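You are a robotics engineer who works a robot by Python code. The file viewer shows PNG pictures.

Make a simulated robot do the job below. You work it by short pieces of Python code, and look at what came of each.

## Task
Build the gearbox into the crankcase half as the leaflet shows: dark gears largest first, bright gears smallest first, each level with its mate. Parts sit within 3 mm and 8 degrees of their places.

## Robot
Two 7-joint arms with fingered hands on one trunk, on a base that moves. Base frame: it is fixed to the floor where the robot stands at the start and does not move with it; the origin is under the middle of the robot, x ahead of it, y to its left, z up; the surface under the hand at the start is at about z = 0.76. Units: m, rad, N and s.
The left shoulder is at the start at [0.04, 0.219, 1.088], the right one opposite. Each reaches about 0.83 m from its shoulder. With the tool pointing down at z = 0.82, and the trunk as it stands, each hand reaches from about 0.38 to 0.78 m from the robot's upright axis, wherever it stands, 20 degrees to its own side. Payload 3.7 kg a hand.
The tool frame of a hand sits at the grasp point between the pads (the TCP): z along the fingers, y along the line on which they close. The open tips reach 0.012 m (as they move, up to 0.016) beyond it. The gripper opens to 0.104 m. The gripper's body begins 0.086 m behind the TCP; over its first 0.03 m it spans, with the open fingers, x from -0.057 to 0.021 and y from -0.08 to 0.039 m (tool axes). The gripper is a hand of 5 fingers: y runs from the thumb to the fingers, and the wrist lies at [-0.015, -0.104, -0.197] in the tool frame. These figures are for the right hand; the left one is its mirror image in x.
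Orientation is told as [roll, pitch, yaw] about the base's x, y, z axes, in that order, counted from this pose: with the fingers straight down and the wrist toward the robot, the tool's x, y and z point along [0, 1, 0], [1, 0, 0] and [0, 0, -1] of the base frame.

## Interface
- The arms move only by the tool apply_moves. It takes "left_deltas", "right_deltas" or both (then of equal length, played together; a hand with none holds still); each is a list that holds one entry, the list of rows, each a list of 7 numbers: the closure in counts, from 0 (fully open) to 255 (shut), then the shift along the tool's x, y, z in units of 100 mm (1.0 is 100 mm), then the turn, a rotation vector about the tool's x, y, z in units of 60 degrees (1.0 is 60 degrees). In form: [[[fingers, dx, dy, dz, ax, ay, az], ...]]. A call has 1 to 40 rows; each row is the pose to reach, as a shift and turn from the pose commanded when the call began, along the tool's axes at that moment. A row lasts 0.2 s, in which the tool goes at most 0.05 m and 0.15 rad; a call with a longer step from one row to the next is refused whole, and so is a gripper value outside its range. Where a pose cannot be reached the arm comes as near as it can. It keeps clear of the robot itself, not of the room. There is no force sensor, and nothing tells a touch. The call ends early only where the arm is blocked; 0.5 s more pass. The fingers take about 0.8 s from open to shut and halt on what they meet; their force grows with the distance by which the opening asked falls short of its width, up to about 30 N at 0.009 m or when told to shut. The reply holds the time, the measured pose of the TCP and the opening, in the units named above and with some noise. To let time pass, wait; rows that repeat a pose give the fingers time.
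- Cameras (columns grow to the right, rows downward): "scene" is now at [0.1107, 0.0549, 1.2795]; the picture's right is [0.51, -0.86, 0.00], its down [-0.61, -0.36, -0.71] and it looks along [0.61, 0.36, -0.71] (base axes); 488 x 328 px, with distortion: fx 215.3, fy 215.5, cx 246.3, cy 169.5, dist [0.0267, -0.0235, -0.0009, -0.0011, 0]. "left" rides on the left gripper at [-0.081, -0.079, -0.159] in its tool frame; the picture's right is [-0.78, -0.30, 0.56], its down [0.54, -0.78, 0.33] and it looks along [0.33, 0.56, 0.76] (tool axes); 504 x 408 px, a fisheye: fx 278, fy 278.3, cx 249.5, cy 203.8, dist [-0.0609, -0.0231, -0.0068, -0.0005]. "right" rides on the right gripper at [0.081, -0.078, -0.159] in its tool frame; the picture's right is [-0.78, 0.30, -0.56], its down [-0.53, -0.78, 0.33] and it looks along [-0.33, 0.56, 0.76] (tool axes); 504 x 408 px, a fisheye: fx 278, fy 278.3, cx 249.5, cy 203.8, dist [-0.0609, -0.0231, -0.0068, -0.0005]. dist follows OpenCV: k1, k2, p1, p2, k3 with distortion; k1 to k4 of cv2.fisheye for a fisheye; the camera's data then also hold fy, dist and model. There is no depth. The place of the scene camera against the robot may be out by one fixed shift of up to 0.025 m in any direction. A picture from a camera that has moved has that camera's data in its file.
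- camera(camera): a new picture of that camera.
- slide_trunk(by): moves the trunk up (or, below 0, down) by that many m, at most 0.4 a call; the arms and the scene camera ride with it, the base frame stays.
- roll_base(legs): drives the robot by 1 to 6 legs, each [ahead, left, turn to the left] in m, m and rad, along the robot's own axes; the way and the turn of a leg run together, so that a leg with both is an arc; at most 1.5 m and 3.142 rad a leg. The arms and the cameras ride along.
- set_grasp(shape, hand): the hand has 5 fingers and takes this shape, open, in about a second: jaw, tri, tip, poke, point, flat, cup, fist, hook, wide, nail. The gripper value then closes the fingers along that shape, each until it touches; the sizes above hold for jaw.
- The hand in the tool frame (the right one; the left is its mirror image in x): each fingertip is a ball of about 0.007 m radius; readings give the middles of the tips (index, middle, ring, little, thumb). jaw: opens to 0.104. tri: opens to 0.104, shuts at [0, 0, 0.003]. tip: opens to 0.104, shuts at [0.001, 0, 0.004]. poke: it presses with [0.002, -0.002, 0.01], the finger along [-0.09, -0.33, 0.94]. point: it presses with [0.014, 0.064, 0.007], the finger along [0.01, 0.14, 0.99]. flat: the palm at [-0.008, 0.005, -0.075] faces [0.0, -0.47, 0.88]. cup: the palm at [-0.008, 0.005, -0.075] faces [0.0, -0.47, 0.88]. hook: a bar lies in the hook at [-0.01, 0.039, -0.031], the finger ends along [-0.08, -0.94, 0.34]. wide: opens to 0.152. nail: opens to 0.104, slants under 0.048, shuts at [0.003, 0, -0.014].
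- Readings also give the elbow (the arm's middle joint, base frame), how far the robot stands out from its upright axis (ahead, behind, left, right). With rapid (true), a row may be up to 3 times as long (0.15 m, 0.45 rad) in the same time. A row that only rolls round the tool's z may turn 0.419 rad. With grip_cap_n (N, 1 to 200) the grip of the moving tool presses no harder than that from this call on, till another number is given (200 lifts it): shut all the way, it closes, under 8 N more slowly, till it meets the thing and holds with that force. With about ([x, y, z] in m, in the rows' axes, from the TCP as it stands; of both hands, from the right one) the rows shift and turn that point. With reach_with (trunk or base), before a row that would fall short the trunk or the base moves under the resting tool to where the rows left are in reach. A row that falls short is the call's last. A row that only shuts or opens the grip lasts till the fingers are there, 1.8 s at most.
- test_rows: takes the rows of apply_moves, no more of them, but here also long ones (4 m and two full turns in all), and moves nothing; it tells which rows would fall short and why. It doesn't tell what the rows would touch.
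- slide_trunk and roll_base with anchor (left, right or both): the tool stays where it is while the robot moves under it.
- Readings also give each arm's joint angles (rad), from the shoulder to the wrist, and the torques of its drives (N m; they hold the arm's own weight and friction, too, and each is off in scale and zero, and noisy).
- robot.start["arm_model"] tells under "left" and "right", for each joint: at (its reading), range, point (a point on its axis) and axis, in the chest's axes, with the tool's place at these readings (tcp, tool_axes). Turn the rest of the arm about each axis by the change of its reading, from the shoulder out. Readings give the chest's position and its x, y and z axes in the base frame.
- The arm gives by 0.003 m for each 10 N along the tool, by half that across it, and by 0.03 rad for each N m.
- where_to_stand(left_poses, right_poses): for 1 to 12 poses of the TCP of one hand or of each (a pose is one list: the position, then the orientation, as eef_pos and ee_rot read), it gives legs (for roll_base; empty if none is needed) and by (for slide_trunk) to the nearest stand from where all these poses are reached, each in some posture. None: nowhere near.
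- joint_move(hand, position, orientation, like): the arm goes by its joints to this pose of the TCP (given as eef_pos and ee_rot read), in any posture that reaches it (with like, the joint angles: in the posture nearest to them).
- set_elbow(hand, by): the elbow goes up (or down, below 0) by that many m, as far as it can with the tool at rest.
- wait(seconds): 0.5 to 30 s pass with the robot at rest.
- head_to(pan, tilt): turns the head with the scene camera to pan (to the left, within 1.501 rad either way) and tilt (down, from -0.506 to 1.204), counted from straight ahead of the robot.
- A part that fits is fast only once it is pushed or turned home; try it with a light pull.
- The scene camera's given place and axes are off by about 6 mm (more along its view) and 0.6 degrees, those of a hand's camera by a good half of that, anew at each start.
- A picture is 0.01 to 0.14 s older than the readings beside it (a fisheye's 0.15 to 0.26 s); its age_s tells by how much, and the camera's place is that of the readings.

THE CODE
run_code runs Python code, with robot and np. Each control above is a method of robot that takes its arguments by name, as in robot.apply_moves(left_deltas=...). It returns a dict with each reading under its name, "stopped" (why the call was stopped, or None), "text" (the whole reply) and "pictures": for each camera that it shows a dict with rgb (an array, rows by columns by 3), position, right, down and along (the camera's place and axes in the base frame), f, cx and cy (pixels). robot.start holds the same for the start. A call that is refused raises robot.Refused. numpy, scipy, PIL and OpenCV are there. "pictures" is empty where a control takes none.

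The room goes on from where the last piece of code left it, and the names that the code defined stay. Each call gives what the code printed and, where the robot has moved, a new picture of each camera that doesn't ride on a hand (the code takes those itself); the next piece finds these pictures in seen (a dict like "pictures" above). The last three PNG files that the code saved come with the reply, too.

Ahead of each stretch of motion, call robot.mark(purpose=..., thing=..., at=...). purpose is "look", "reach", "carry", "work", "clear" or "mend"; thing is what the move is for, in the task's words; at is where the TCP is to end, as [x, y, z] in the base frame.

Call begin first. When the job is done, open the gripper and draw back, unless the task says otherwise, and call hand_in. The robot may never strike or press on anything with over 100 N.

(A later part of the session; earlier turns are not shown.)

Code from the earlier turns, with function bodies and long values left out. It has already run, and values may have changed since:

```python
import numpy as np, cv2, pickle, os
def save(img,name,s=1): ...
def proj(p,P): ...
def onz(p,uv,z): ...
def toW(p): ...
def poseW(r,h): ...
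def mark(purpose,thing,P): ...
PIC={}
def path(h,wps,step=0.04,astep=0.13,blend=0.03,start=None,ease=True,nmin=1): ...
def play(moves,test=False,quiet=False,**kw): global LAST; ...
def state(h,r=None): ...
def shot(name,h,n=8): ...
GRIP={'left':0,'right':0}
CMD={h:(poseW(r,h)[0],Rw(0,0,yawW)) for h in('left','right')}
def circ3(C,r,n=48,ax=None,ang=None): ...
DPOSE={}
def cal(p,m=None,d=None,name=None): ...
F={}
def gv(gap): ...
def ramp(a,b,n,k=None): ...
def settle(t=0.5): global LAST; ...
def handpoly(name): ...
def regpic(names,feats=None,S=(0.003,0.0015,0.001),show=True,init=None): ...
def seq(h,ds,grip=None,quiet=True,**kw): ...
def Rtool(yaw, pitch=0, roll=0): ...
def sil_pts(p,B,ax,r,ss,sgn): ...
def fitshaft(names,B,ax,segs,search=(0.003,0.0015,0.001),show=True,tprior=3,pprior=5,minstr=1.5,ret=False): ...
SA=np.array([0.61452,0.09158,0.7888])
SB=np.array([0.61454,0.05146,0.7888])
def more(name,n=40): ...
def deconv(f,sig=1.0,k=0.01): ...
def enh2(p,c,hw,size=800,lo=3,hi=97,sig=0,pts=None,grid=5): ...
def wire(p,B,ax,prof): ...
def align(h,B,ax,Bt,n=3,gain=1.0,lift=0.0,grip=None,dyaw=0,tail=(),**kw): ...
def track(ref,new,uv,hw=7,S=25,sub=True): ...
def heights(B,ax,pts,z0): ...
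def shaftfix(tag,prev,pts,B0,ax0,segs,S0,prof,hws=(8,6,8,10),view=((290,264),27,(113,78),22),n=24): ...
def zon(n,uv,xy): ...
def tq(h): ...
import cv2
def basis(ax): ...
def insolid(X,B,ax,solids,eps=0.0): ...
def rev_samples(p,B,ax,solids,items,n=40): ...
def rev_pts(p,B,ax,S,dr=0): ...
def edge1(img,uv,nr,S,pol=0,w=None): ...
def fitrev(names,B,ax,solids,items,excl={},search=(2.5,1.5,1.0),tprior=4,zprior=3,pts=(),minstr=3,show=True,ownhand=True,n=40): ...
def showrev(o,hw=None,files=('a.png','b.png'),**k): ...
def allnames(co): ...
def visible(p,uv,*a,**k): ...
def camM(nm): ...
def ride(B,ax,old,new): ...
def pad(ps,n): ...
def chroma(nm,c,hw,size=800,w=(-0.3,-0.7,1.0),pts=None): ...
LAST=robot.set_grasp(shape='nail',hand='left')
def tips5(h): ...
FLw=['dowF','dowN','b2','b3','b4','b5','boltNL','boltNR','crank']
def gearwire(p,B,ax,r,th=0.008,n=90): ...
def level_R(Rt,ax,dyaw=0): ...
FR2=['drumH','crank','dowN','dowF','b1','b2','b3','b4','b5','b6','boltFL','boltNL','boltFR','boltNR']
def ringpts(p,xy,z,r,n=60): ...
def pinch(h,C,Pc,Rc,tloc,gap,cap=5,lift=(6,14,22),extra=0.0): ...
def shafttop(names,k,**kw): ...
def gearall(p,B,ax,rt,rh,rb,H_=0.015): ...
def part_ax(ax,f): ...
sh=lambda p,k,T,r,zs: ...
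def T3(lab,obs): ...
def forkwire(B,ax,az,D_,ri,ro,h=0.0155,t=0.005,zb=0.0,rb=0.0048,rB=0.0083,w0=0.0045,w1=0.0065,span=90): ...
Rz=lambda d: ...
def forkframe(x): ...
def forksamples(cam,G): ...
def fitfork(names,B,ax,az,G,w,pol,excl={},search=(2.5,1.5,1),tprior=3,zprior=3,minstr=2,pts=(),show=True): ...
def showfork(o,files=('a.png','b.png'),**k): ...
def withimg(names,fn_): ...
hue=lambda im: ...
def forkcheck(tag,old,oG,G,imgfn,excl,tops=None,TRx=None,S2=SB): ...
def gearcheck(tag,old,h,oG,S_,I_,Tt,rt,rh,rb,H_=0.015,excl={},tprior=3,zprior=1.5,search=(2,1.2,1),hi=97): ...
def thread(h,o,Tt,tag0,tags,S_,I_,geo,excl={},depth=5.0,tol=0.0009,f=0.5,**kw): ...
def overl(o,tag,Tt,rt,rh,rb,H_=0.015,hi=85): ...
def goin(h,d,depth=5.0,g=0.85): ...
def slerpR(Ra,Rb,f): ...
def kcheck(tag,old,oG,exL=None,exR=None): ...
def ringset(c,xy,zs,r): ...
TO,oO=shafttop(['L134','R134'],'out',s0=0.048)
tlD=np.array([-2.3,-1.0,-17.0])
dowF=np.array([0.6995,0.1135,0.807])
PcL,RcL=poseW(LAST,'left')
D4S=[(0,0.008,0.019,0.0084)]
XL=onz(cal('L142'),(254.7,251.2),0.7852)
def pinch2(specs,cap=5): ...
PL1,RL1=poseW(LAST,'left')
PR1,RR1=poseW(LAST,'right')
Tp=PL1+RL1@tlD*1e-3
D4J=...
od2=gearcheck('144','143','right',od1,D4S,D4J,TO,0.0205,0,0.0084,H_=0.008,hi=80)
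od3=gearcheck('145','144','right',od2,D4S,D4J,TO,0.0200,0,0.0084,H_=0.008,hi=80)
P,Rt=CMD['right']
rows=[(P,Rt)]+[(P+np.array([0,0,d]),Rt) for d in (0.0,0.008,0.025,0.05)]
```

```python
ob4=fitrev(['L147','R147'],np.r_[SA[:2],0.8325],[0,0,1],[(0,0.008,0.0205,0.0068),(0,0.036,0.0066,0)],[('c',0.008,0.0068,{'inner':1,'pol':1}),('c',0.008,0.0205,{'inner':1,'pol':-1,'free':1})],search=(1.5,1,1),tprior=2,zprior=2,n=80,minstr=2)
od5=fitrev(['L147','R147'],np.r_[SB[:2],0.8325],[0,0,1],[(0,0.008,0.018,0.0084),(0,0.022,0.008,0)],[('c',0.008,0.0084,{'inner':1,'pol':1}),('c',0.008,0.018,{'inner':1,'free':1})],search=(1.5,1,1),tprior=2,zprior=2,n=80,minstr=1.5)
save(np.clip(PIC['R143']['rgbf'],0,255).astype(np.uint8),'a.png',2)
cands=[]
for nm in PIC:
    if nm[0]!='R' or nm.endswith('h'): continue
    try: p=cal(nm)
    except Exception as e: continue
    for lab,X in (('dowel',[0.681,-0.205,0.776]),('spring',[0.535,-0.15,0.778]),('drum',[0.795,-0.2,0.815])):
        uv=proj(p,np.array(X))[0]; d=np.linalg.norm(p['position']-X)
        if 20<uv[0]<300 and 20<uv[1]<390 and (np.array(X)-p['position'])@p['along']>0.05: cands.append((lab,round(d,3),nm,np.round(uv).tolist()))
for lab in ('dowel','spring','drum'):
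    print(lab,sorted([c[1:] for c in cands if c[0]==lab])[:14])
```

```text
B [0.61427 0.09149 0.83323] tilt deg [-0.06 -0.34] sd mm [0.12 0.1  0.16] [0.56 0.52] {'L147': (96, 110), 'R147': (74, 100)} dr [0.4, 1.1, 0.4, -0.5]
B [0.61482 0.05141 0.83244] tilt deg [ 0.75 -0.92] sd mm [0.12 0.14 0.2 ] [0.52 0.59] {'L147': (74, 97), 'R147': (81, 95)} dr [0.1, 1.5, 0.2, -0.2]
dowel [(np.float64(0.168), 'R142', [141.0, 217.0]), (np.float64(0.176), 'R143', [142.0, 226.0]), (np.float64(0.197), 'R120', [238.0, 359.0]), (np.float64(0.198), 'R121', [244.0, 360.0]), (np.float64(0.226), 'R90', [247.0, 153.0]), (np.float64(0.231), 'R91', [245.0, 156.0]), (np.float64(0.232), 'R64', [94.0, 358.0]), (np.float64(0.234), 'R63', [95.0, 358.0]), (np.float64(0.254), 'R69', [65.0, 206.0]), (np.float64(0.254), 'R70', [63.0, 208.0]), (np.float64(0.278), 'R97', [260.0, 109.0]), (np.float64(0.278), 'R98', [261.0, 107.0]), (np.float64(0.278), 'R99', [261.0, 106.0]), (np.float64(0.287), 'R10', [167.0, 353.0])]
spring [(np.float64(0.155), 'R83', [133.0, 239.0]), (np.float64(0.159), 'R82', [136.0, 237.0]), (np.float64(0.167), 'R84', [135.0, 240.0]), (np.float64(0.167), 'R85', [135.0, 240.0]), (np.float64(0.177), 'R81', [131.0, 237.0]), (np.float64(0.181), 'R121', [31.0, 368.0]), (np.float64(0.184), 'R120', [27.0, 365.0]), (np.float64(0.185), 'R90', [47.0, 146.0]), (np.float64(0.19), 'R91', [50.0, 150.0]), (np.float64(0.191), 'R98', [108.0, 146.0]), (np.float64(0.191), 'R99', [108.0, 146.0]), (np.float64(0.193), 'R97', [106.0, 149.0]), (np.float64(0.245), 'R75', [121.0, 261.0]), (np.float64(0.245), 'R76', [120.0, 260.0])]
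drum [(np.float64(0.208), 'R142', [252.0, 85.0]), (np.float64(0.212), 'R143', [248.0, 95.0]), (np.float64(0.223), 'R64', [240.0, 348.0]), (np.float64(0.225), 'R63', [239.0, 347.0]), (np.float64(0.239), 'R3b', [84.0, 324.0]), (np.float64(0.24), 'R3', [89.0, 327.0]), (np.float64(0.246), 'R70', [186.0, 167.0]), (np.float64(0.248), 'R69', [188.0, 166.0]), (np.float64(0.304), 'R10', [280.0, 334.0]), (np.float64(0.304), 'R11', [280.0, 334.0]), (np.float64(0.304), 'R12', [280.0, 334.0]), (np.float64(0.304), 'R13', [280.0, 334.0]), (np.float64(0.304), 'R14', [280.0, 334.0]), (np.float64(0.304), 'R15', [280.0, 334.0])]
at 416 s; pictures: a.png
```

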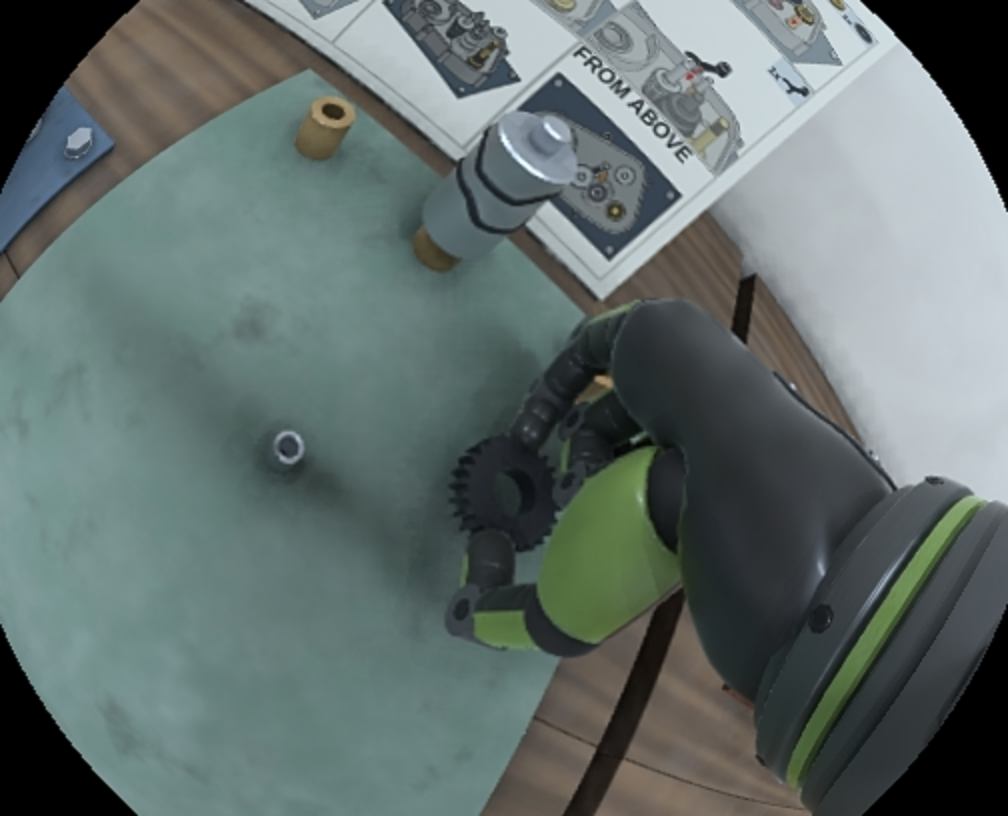

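```python
ims=[]
for nm in ('R83','R90','R98','R121'):
    p=cal(nm); c_=np.round(proj(p,np.array([0.535,-0.15,0.778]))[0]); 
    ims.append(enh2(PIC[nm],tuple(np.maximum(c_,42)),42,size=600,lo=0.5,hi=99.5,grid=10))
save(np.vstack([np.hstack(ims[:2]),np.hstack(ims[2:])]),'a.png')
ims=[enh2(PIC['R143'],(250,95),52,size=600,lo=0.5,hi=99.5,grid=10),enh2(PIC['R142'],(252,85),52,size=600,lo=0.5,hi=99.5,grid=10),
     enh2(PIC['R143'],(300,92),36,size=600,lo=0.5,hi=99.5,grid=10),enh2(PIC['R143'],(228,36),36,size=600,lo=0.5,hi=99.5,grid=10)]
save(np.vstack([np.hstack(ims[:2]),np.hstack(ims[2:])]),'b.png')
```

```text
at 416 s; pictures: a.png, b.png
```

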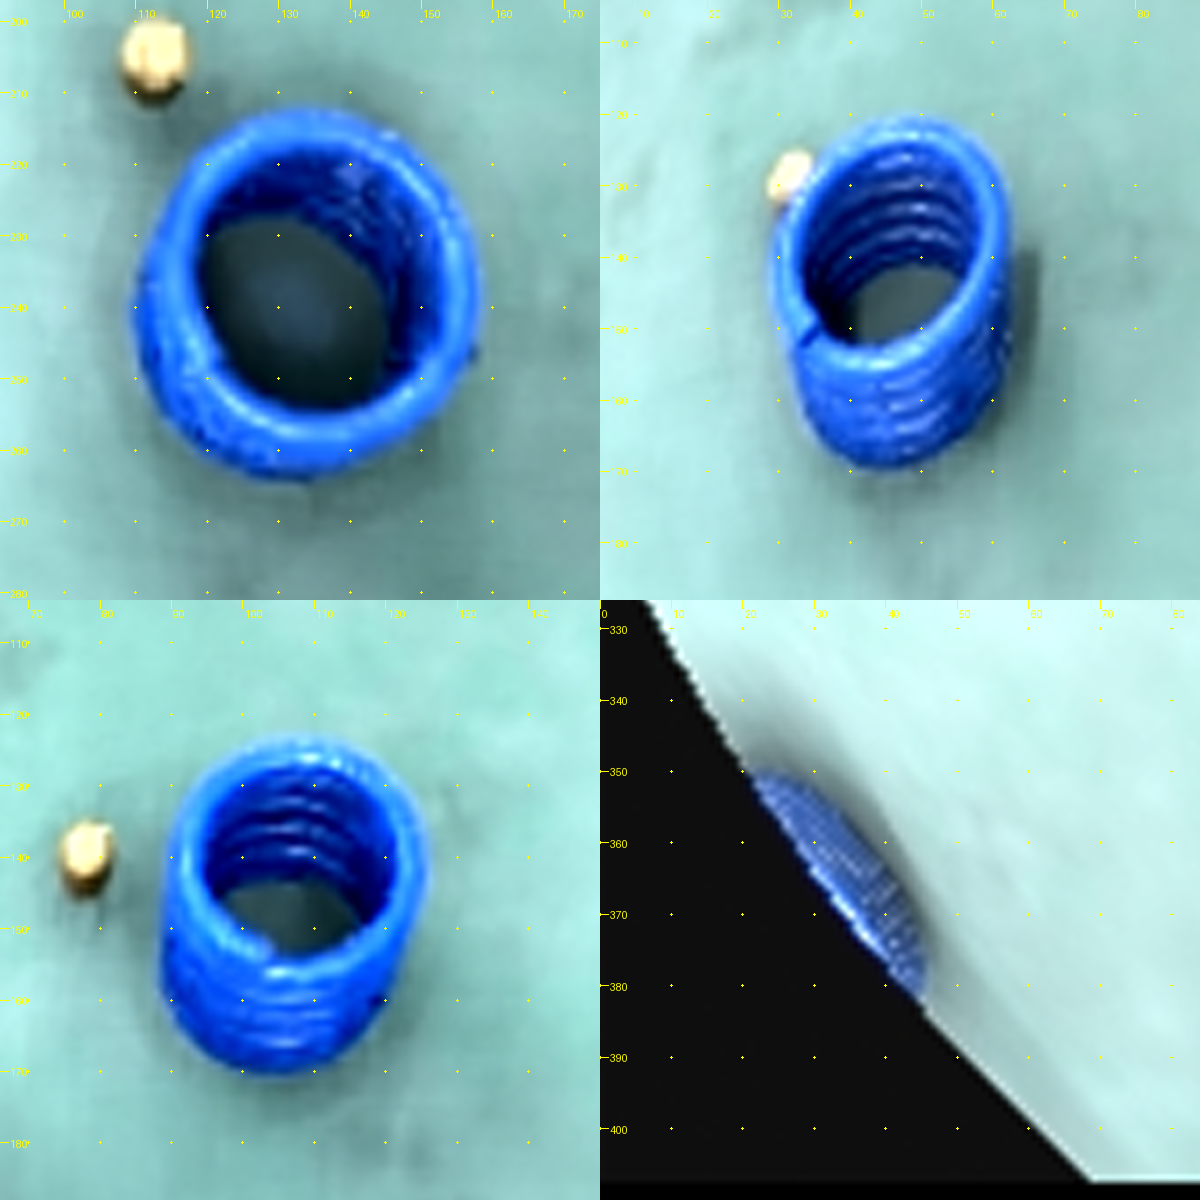

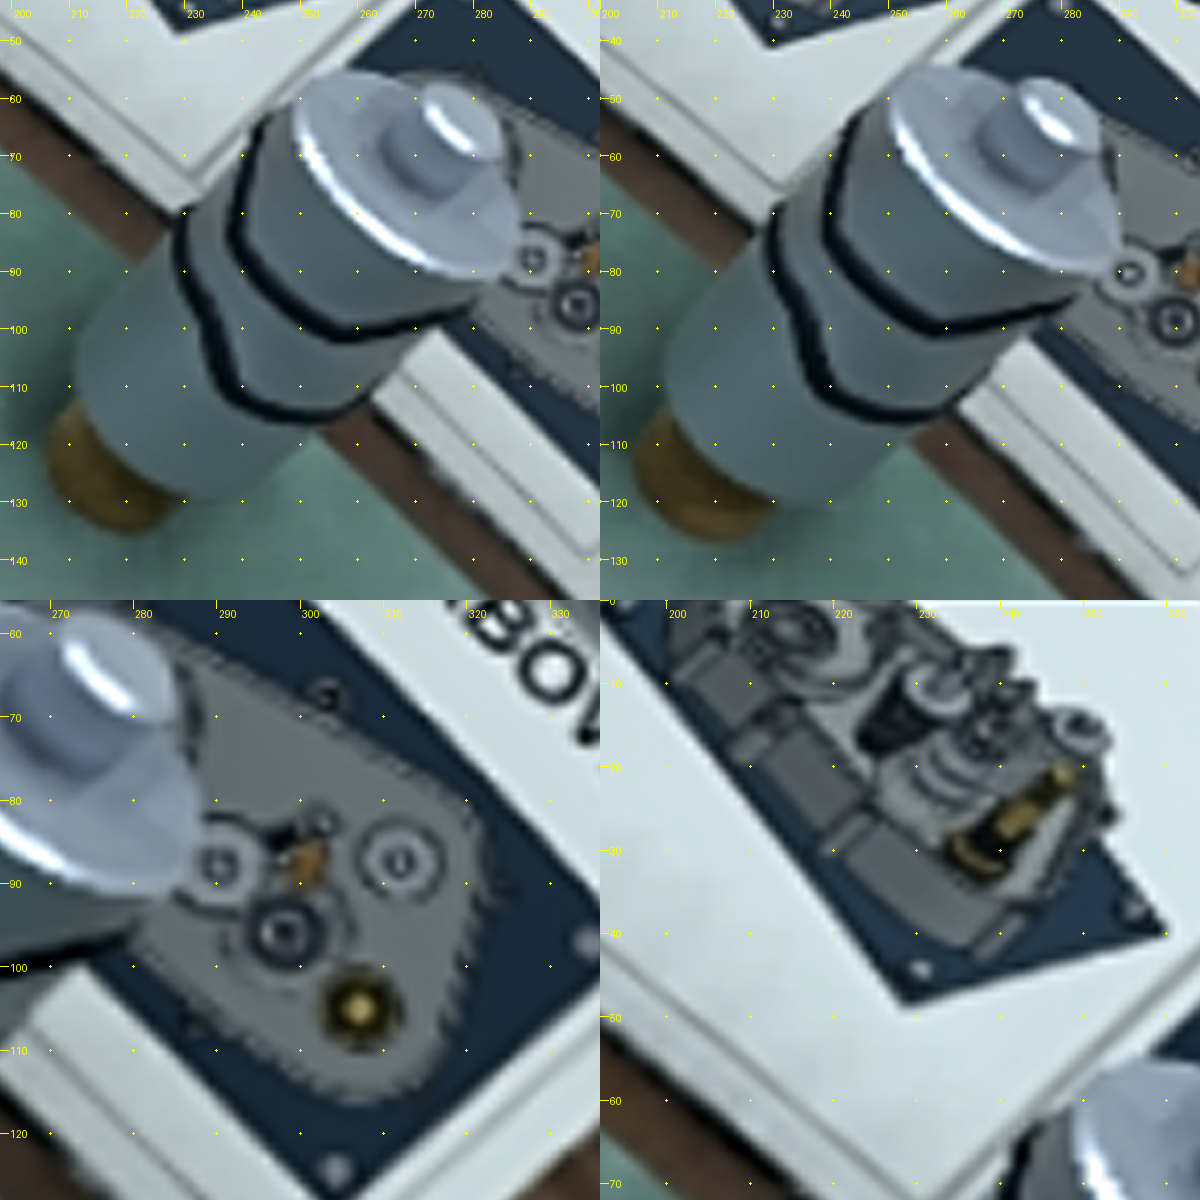

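```python
for nm in ('R83','R90','R98','R69','R70','R142','R143','R64'):
    DPOSE[nm]=DPOSE.get(nm,np.zeros(6))
    if 'poly' not in PIC[nm]: handpoly(nm)
DWS=[(0,0.018,0.0045,0.003)]
DWI=[('c',0.018,0.003,{'inner':1,'pol':1}),('c',0.018,0.0045,{'inner':1,'pol':-1})]
oDR=fitrev(['R142','R143','R90','R98'],np.array([0.681,-0.205,0.7675]),[0,0,1],DWS,DWI,search=(3,2,1,1),tprior=0.1,zprior=1,n=40,minstr=2)
BLUE=(-0.5,-0.5,1.0)
SPS=[(0,0.021,0.013,0.010)]
SPI=[('c',0.021,0.013,{'w':BLUE,'pol':-1,'free':1}),('c',0,0.013,{'w':BLUE,'pol':-1,'free':1}),('l',0.002,0.019,0.013,{'w':BLUE,'pol':-1,'free':1}),('c',0.021,0.010,{'inner':1,'pol':1,'free':1})]
oSP=fitrev(['R83','R90','R98'],np.array([0.535,-0.150,0.7675]),[0,0,1],SPS,SPI,search=(4,2,1,1),tprior=0.1,zprior=0.5,n=40,minstr=2)
ims=[]
for nm in ('R83','R90','R98'):
    p=cal(nm); pts=np.vstack([proj(p,circ3(oSP['B']+[0,0,z],r,36)) for z,r in ((0,0.013),(0.021,0.013),(0.021,0.010),(0,0.010))])
    ims.append(enh2(PIC[nm],tuple(np.round(pts.mean(0))),32,size=500,lo=0.5,hi=99.5,grid=10,pts=pts))
for nm in ('R143','R90','R98'):
    p=cal(nm); pts=np.vstack([proj(p,circ3(oDR['B']+[0,0,z],r,20)) for z,r in ((0,0.0045),(0.018,0.0045))])
    ims.append(enh2(PIC[nm],tuple(np.round(pts.mean(0))),20,size=500,lo=0.5,hi=99.5,grid=10,pts=pts))
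save(np.vstack([np.hstack(ims[:3]),np.hstack(ims[3:])]),'a.png')
DRM=np.array([0.795,-0.2,0.788])
ims=[]
for nm in ('R143','R70','R64'):
    p=cal(nm); pts=np.vstack([proj(p,circ3(np.r_[DRM[:2],z],r,36)) for z,r in ((0.788,0.017),(0.841,0.017),(0.841,0.0055),(0.851,0.0055))])
    ims.append(enh2(PIC[nm],tuple(np.round(pts.mean(0))),50,size=600,lo=0.5,hi=99.5,grid=10,pts=pts))
save(np.hstack(ims),'b.png')
```

```text
B [ 0.68004 -0.20459  0.76829] tilt deg [-0.   -0.01] sd mm [0.08 0.05 0.12] [0.1 0.1] {'R142': (23, 46), 'R143': (73, 80), 'R90': (75, 80), 'R98': (29, 51)} dr [-0.8, -1.0, 0.2, 0.3, -0.2, 0.6, 0.5, 0.2]
B [ 0.53424 -0.15051  0.76909] tilt deg [-0.02 -0.04] sd mm [0.06 0.07 0.16] [0.1 0.1] {'R83': (52, 69), 'R90': (63, 77), 'R98': (42, 65)} dr [-0.9, -0.9, -0.7, -0.3, -0.7, -1.4, -0.0, -0.0, -0.5, 0.1, 0.4, 0.6]
at 416 s; pictures: a.png, b.png
```

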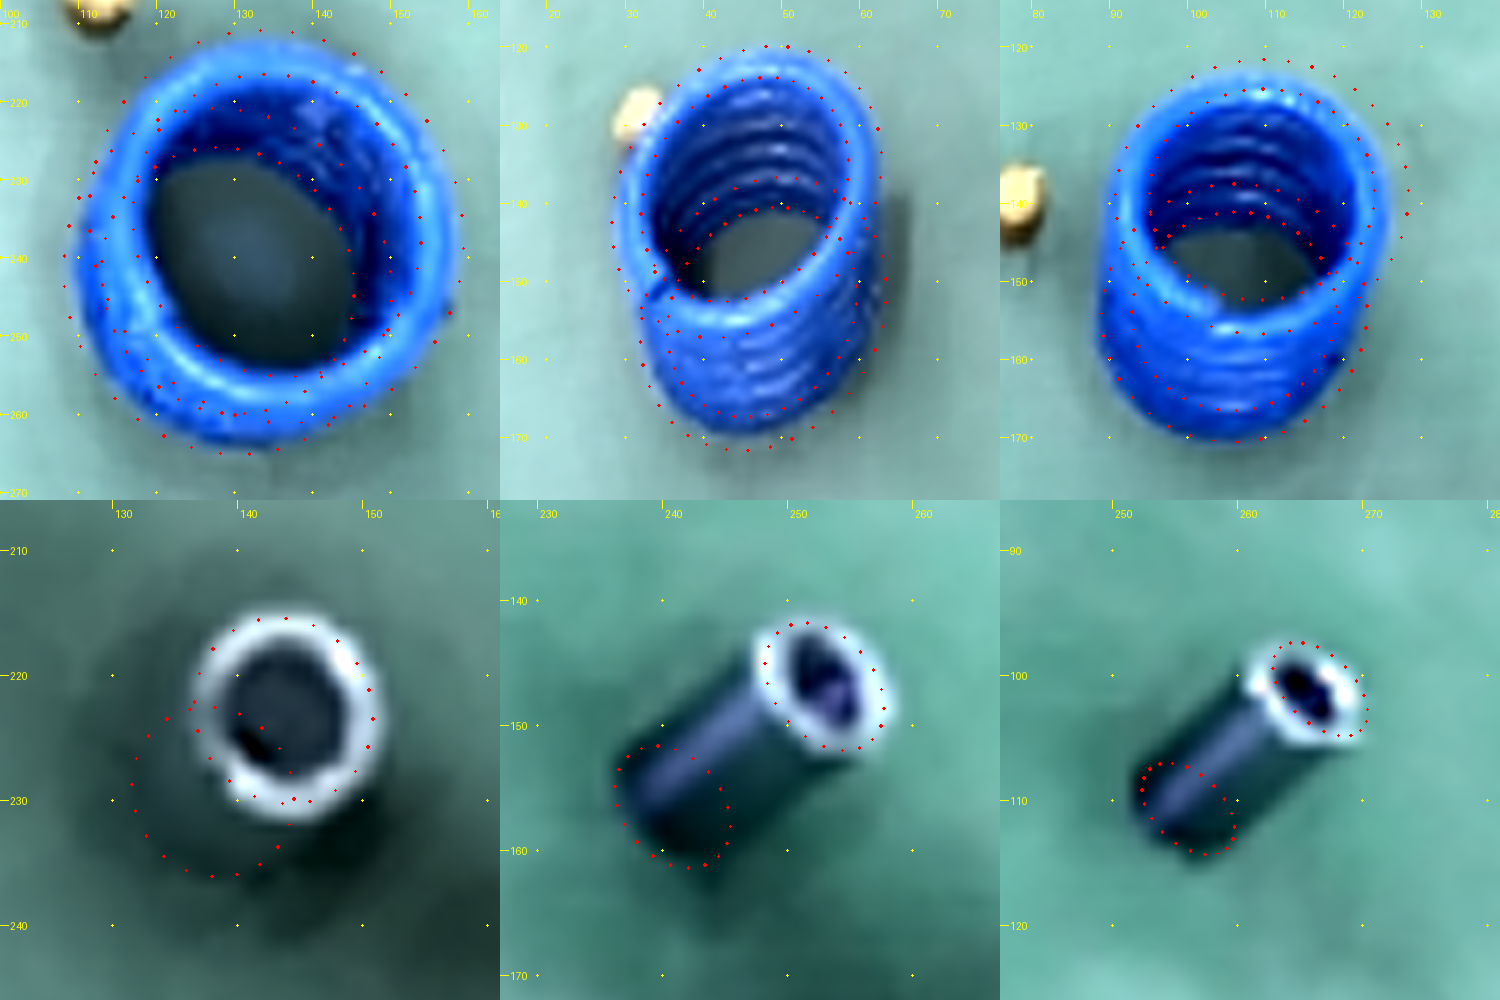

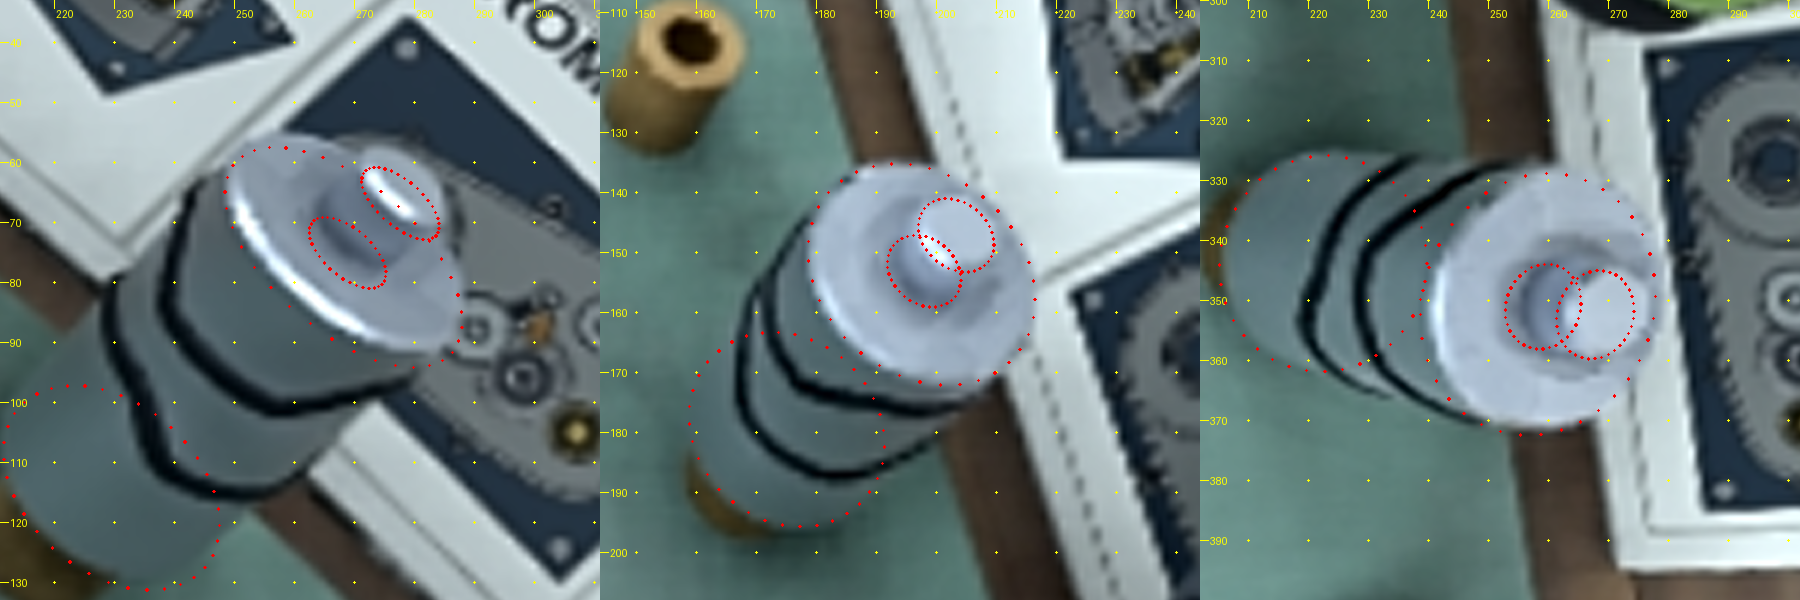

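```python
RtR=Rtool(30,2); CR=np.array([0.6800,-0.2046,0.786]); tlR=np.array([1.3,-1.0,-17.0])
PgR=CR-RtR@(tlR*1e-3); PhR=np.r_[PgR[:2],0.785]
P0,R0=CMD['right']
psR=path('right',[(np.array([0.625,-0.04,0.892]),slerpR(R0,RtR,0.3)),(np.r_[PhR[:2]+[-0.006,0.02],0.835],RtR),(PhR,RtR)])
gR=ramp(GRIP['right'],gv(0.022),len(psR),7); print(len(psR))
mark('reach','dowel',PgR)
play({'right':(psR,gR)},quiet=True); settle(); state('right')
shot('R148','right',24); DPOSE['R148']=np.zeros(6); PcR,RcR=poseW(LAST,'right')
p=cal('R148'); c_=np.round(proj(p,CR)[0])
save(enh2(PIC['R148'],tuple(c_),40,pts=np.vstack([proj(p,circ3(np.r_[CR[:2],z],0.0046,24)) for z in (0.768,0.786)])),'a.png')
```

```text
10
right t 419.6 P [ 0.6812 -0.207   0.7844] rpy [ 0.2  1.9 29.9] err mm [ 0.2 -1.5 -0.6] deg [ 0.17  0.04 -0.15] gap 0.0223 q [1.316, 1.023, -1.534, 1.553, 1.429, -0.773, 0.017]
at 420 s; pictures: scene, a.png
```

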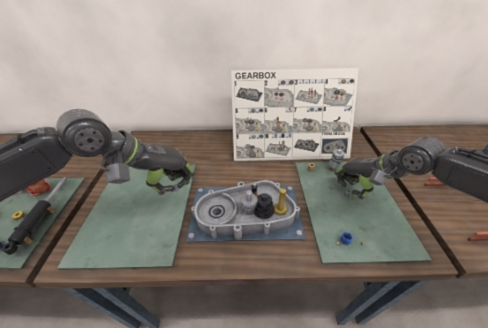

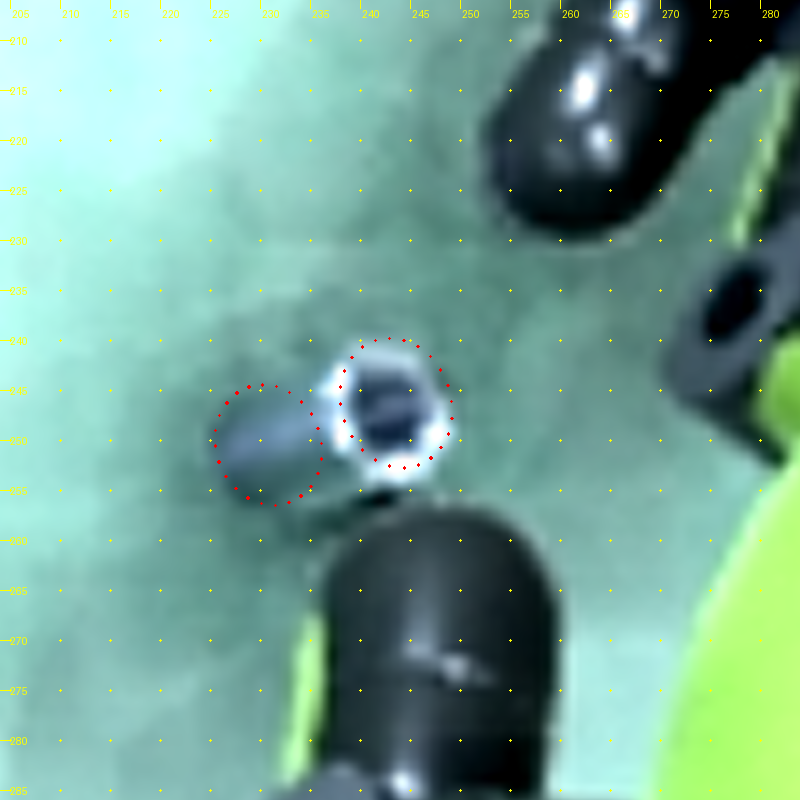

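```python
p=cal('R148'); XR=onz(p,(242.6,247.0),0.7857); print(XR,(XR-PcR)@RcR*1e3,(XL-PcL)@RcL*1e3)
uvL=proj(cal('L143'),PL1+RL1@tlD*1e-3)[0]; uvR=proj(p,PcR+RcR@tlR*1e-3)[0]; print(uvL,499-uvL[0],uvR)
Xm=onz(p,(499-uvL[0]+0.3,uvL[1]-1.4),(PcR+RcR@tlR*1e-3)[2]); tlR2=(Xm-PcR)@RcR*1e3; print(tlR2)
assert np.abs(tlR2-tlR).max()<1.5
tlR=(tlR+tlR2)/2
pinch2([('right',XR,PcR,RcR,tlR,0.022)])
mark('carry','dowel',[0.6995,0.1135,0.80])
seq('right',[[0,0,5],[0,0,13],[0,0,22]])
shot('R149','right',40); DPOSE['R149']=np.zeros(6); PR1,RR1=poseW(LAST,'right')
p=cal('R149'); Tp=PR1+RR1@tlR*1e-3; c_=np.round(proj(p,Tp)[0])
save(enh2(PIC['R149'],tuple(c_),34,pts=np.vstack([proj(p,circ3(Tp-[0,0,z],0.0046,24)) for z in (0,0.018)])),'a.png')
```

```text
[ 0.67911748 -0.20459468  0.7857    ] [ 3.13496998 -0.63268658 -1.26983294] [-1.36535246 -0.69333161  0.33001331]
[243.67054484 247.13174421] 255.32945515754176 [257.72035185 243.9033746 ]
[  2.30245541  -2.94376227 -16.93087893]
Traceback (most recent call last):
  File "code233", line 4, in <module>
    assert np.abs(tlR2-tlR).max()<1.5
           ^^^^^^^^^^^^^^^^^^^^^^^^^^
AssertionError
at 420 s; pictures: none, as the robot has not moved
```

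```python
tlR=np.array([1.8,-1.7,-17.0])
pinch2([('right',XR,PcR,RcR,tlR,0.022)])
mark('carry','dowel',[0.6995,0.1135,0.80])
seq('right',[[0,0,5],[0,0,13],[0,0,22]])
shot('R149','right',40); DPOSE['R149']=np.zeros(6); PR1,RR1=poseW(LAST,'right')
p=cal('R149'); Tp=PR1+RR1@tlR*1e-3; c_=np.round(proj(p,Tp)[0])
save(enh2(PIC['R149'],tuple(c_),34,pts=np.vstack([proj(p,circ3(Tp-[0,0,z],0.0046,24)) for z in (0,0.018)])),'a.png')
```

```text
right [ -0.2   1.  -16.1]
right t 422.2 P [ 0.6808 -0.2055  0.7682] rpy [ 0.2  1.9 29.9] err mm [-0.  -1.  -0.7] deg [ 0.17  0.04 -0.15] gap 0.0048 q [1.278, 1.005, -1.55, 1.531, 1.41, -0.726, 0.019]
right t 423.8 P [ 0.6814 -0.2061  0.7899] rpy [ 0.2  1.9 29.9] err mm [ 0.6 -1.6 -1. ] deg [ 0.17  0.04 -0.15] gap 0.004 q [1.312, 1.021, -1.527, 1.555, 1.426, -0.777, 0.019]
at 424 s; pictures: scene, a.png
```

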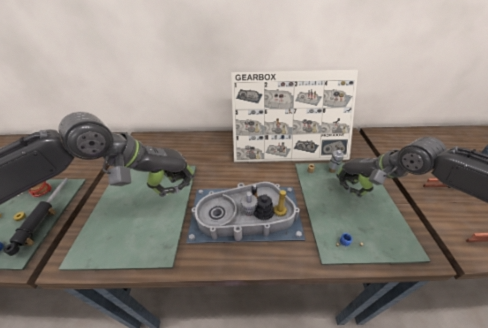

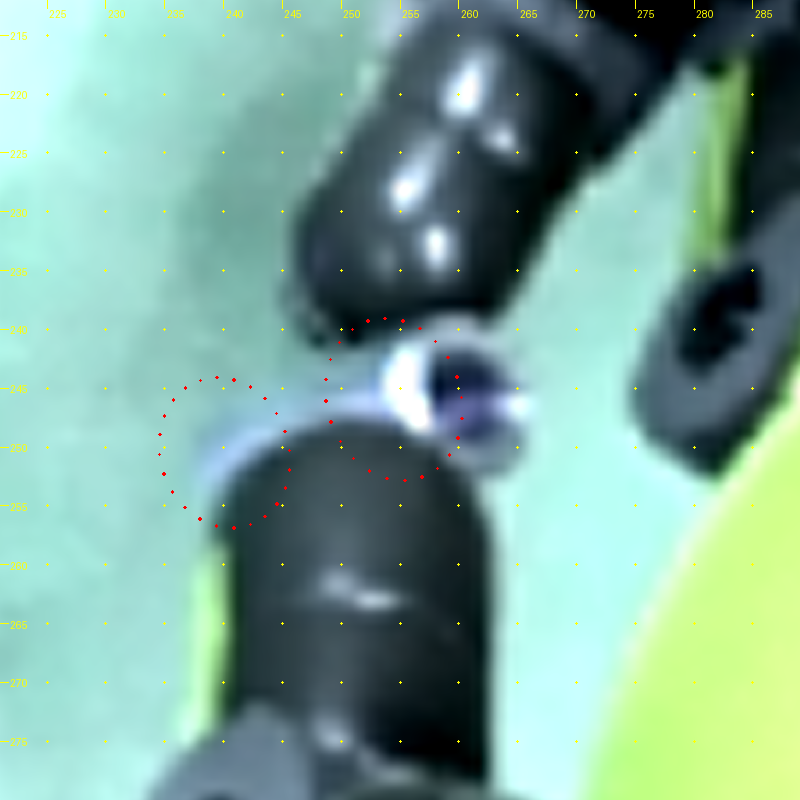

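```python
settle(2.0); state('right'); state('left')
shot('R150','right',40); DPOSE['R150']=np.zeros(6); shot('L150','left',40)
a=enh2(PIC['R149'],(252,246),24,size=600); b=enh2(PIC['R150'],(252,246),24,size=600); c=enh2(PIC['L150'],(247,246),24,size=600)
save(np.hstack([a,b,c]),'a.png')
print(track('R149','R150',(260,246),hw=5,S=6))
print(np.round(np.array(LAST['right_fingertips'])*1e3,1)); print(np.round(np.array(LAST['left_fingertips'])*1e3,1))
```

```text
right t 425.8 P [ 0.6814 -0.2062  0.7898] rpy [ 0.2  1.9 29.9] err mm [ 0.6 -1.7 -1.1] deg [ 0.17  0.04 -0.15] gap 0.004 q [1.312, 1.021, -1.527, 1.555, 1.426, -0.778, 0.019]
left t 425.8 P [0.6132 0.265  0.8837] rpy [ -0.3   0.1 -55.1] err mm [-1.8  0.  -1.3] deg [-0.15  0.31 -0.11] gap 0.0052 q [1.356, 1.028, -1.33, 1.868, 1.576, -1.016, -0.152]
(array([259.88409034, 246.29659545]), 0.92)
[[  3.4   8.4 -13.3]
 [ -7.8  -2.9 -55.5]
 [-25.4  -5.  -61.7]
 [-36.   -7.6 -68.3]
 [  1.9 -12.  -15.5]]
[[ -4.    9.1 -13.7]
 [  8.6  -4.  -53.5]
 [ 24.7  -5.7 -61. ]
 [ 35.8  -6.7 -66.8]
 [ -3.6 -12.5 -15.5]]
at 426 s; pictures: scene, a.png
```

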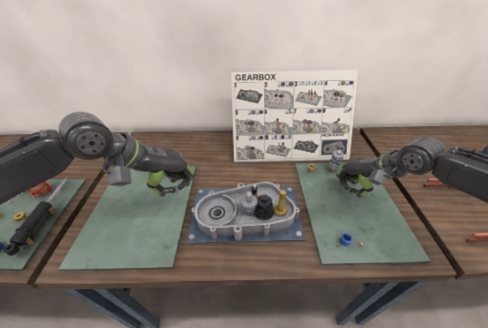

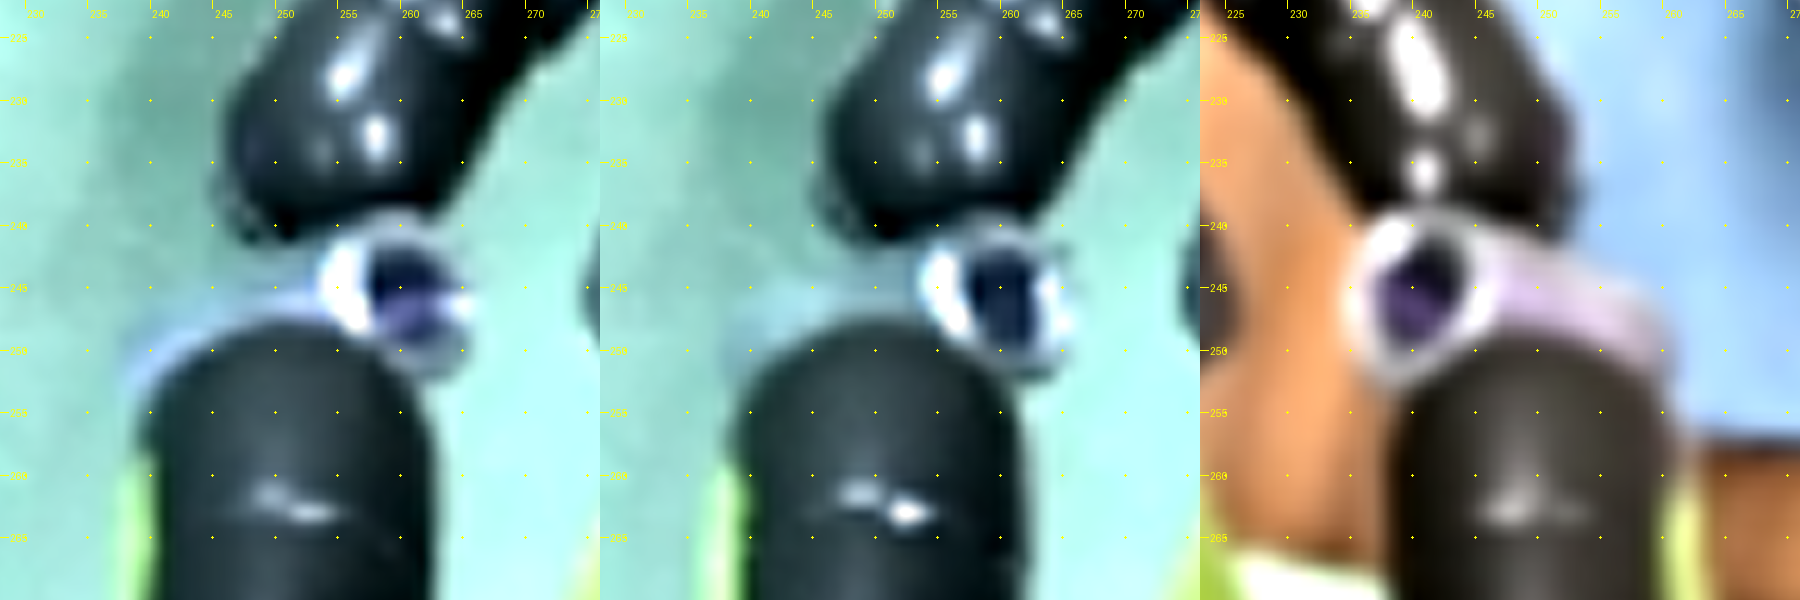

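```python
print(F['dowF']['x'],F['dowN']['x'],F['drumH']['x'])
Rt=Rtool(85,2); Bt=np.array([0.6995,0.1135,0.816]); Pt=Bt-Rt@np.array([1.0,-1.7,0.0])*1e-3
P0,R0=CMD['right']
psR=path('right',[(np.array([0.684,-0.18,0.85]),slerpR(R0,Rt,0.15)),(np.array([0.70,0.03,0.88]),slerpR(R0,Rt,0.85)),(Pt+[0.003,-0.002,0.045],Rt),(Pt,Rt)],step=0.035)
print(len(psR))
play({'right':(psR,None)},quiet=True); settle(); state('right')
shot('L151','left',40); shot('R151','right',40)
FRd=[k for k in FR2 if k!='dowF']; FLd=[k for k in FLw if k!='dowF']
regpic(['L151'],feats=FLd); regpic(['R151'],feats=FRd)
P2,R2=poseW(LAST,'right'); Bp=P2+R2@np.array([1.0,-1.7,0.0])*1e-3
for nm,fn_ in (('L151','a.png'),('R151','b.png')):
    p=cal(nm); pts=np.vstack([proj(p,circ3(Bp+[0,0,z],0.0046,24)) for z in (0,0.018)]+[proj(p,circ3(dowF,0.005,24))])
    save(enh2(PIC[nm],tuple(np.round(pts.mean(0))),30,pts=pts),fn_)
```

```text
[0.69935709 0.11351806 0.80730657 0.00472805 0.00449005] [0.55358612 0.12145503 0.80708726 0.00489033 0.00509233] [0.67250154 0.04150145 0.78970533 0.00586251 0.00567045]
14
right t 429.8 P [0.7002 0.1146 0.8152] rpy [-0.2  2.3 85.3] err mm [-0.4 -0.6 -0.7] deg [-0.37 -0.2   0.27] gap 0.0035 q [1.374, 0.173, -1.442, 0.96, 1.791, -1.093, -0.833]
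L151 [-0.57  0.77  0.38] [ 0.02  0.02 -0.04] {'dowN': 3.2, 'b2': 3.3, 'b3': 1.7, 'b4': 14.6, 'b5': 1.0, 'boltNL': 2.3, 'boltNR': 0.1, 'crank': 9.1}
R151 [-0.08 -0.16  0.06] [ 0.01  0.01 -0.12] {'drumH': 6.9, 'crank': 24.9, 'dowN': 14.5, 'b1': 8.3, 'b2': 8.3, 'b3': 18.2, 'b4': 42.9, 'b6': 17.3, 'boltFL': 0.8}
at 430 s; pictures: scene, a.png, b.png
```

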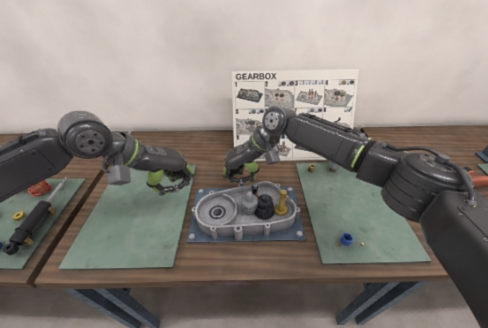

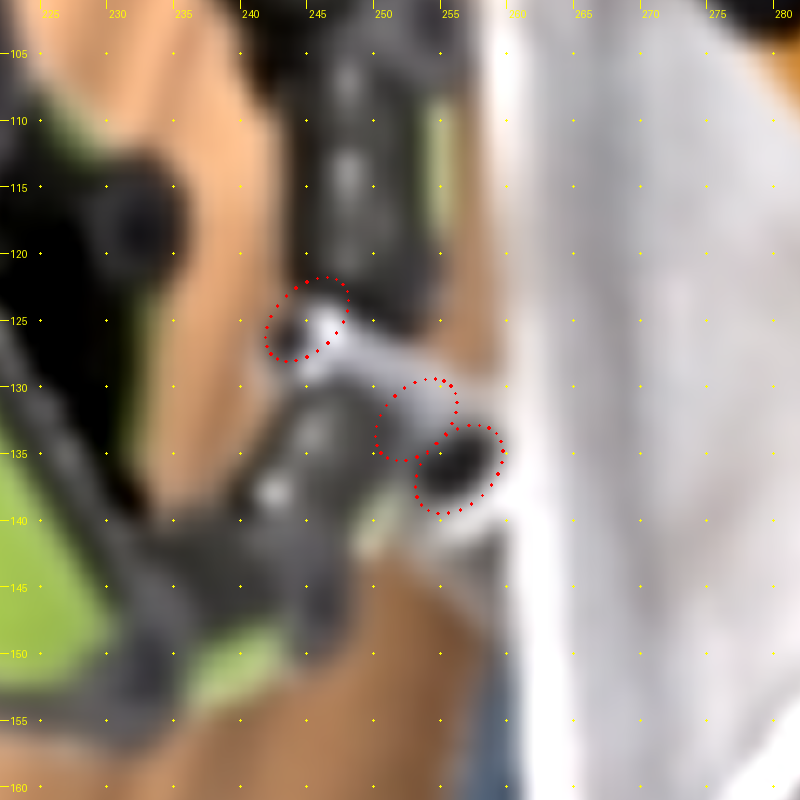

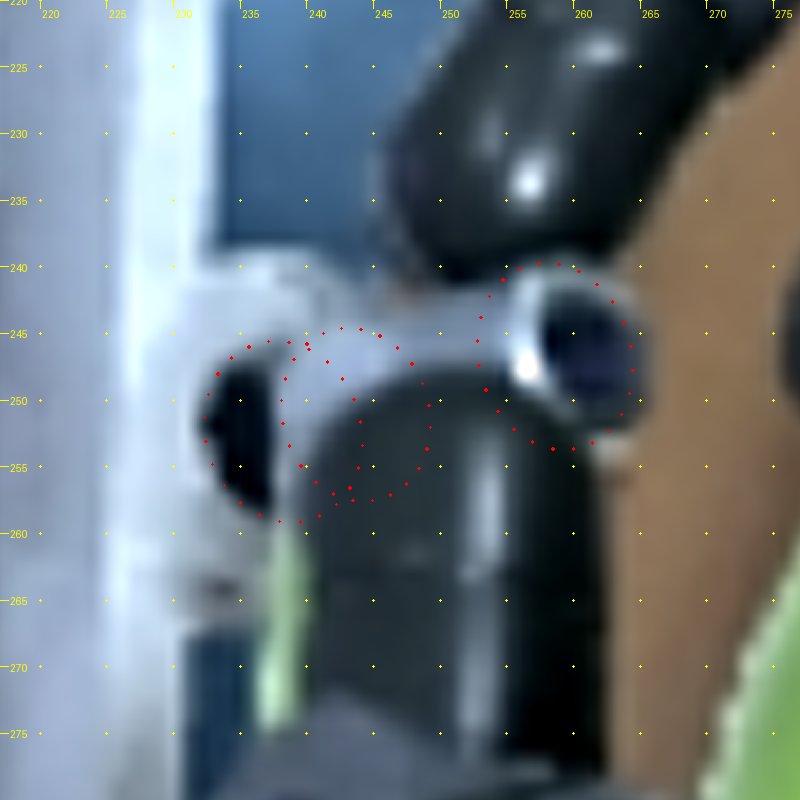

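```python
more('L151',60); more('R151',60)
DWS=[(0,0.018,0.0046,0.003)]
DWI=[('c',0.018,0.003,{'inner':1,'pol':1}),('c',0,0.0046,{'pol':-1}),('l',0.003,0.016,0.0046,{})]
thumbR=[(238.5,275),(239,255),(243,249),(250,246.8),(256,248.5),(261,253),(264,262),(264,275)]
exD={'R':[thumbR,(238.8,238,243,250)],'L':[[(238,140),(243,131),(248,129),(251.5,131),(252.5,136),(250,145)]]}
T_=T3('top',[('R151',(260.7,246.2)),('L151',(243.9,126.3))])
a0=np.array([0.07,0.03,1]); a0/=np.linalg.norm(a0)
oD=fitrev(['L151','R151'],T_-a0*0.018,a0,DWS,DWI,search=(1.5,1,1),tprior=8,zprior=2,n=60,minstr=2,excl=exD)
print(np.round((oD['B']-dowF)*1e3,2))
def showd(o,names,hw=20,hole=None,L=0.018,r=0.0046):
    for (k,nm,S,e,nr,st),rr_,fn_ in zip(o['obs'],o['R'],('a.png','b.png')):
        p=cal(nm); pts=np.vstack([gearwire(p,o['B'],o['ax'],r,z,28) for z in (0,L)]+([proj(p,circ3(hole,0.005,24))] if hole is not None else []))
        c=np.round(pts.mean(0)); im=np.ascontiguousarray(enh2(PIC[nm],tuple(c),hw,pts=pts)); s=im.shape[0]/(2*hw)
        for q,rr in zip(e,rr_): cv2.circle(im,(int(round((q[0]-c[0]+hw)*s)),int(round((q[1]-c[1]+hw)*s))),2,(0,255,0) if abs(rr)<0.5 else (255,0,255),-1)
        save(im,fn_)
showd(oD,None,hole=dowF)
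```

```text
top [0.7009 0.1142 0.8326] [[0.1, 0.0], [0.0, 0.0]]
B [0.69855 0.11206 0.81547] tilt deg [6.02 6.54] sd mm [0.25 0.18 0.13] [0.83 0.7 ] {'L151': (78, 87), 'R151': (68, 73)} dr [-0.2, 0.3, -0.3, -0.2, 0.3, -0.0]
[-0.95 -1.44  8.47]
at 430 s; pictures: a.png, b.png
```

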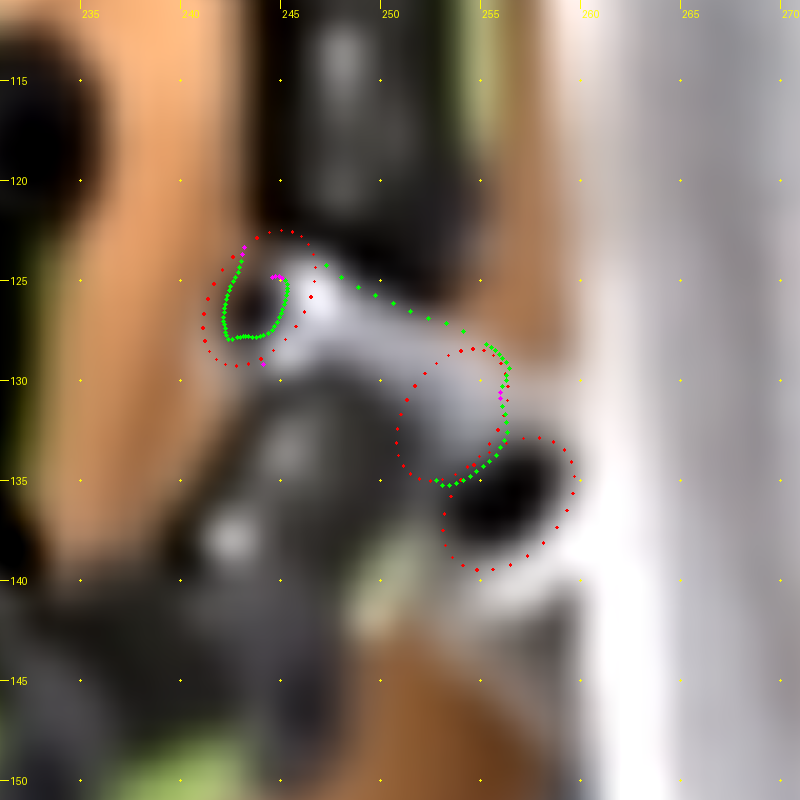

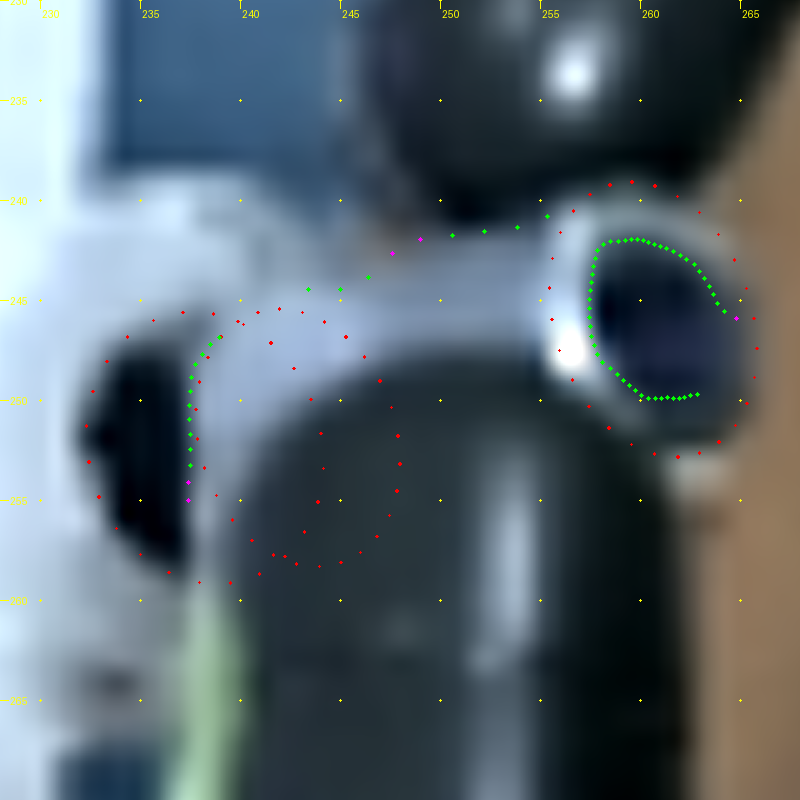

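```python
HF=np.array([0.6994,0.1135,0.8072])
align('right',oD['B'],part_ax(oD['ax'],0.85),HF+[0,0,0.0028],n=3)
def dcheck(tag,old,h,oG,Hx,fw,fo,excl,items=None,hw=20,tprior=3):
    shot('L'+tag,'left',50); shot('R'+tag,'right',50); c=h[0].upper()
    regpic(['L'+tag],feats=fo if h=='left' else fw,show=False); regpic(['R'+tag],feats=fo if h=='right' else fw,show=False)
    Bp,axp=ride(oG['B'],oG['ax'],c+old,c+tag); print('ride',np.round((Bp-Hx)*1e3,2),np.round(np.degrees(axp[:2]),2))
    ex=excl(Bp,axp,tag) if callable(excl) else excl
    o=fitrev(['L'+tag,'R'+tag],Bp,axp,DWS,items or DWI,search=(1.5,1,1),tprior=tprior,zprior=1.5,n=60,minstr=2,excl=ex); print('fit',np.round((o['B']-Hx)*1e3,2))
    showd(o,None,hw=hw,hole=Hx); o['ride']=(Bp,axp)
    return o
t0=proj(cal('L151'),oD['B']+oD['ax']*0.012)[0]
def exF(Bp,axp,tag):
    d=proj(cal('L'+tag),Bp+axp*0.012)[0]-t0
    return {'R':exD['R'],'L':[(np.array(exD['L'][0])+d).tolist()]}
oD2=dcheck('152','151','right',oD,HF,FLd,FRd,exF)
```

```text
right t 431.3 P [0.7017 0.1164 0.8118] rpy [-4.3 -3.9 85.2] err mm [ 0.3 -0.1  0.9] deg [0.03 0.24 0.15] gap 0.0035 q [1.316, 0.258, -1.405, 1.089, 1.766, -0.965, -0.857]
ride [ 0.   -0.77  3.55] [1.27 0.68]
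B [0.70023 0.11261 0.80994] tilt deg [0.94 2.85] sd mm [0.25 0.21 0.12] [0.79 0.75] {'L152': (76, 85), 'R152': (67, 82)} dr [-0.4, -0.6, 0.0, -0.1, 0.5, 0.4]
fit [ 0.83 -0.89  2.74]
at 431 s; pictures: scene, a.png, b.png
```

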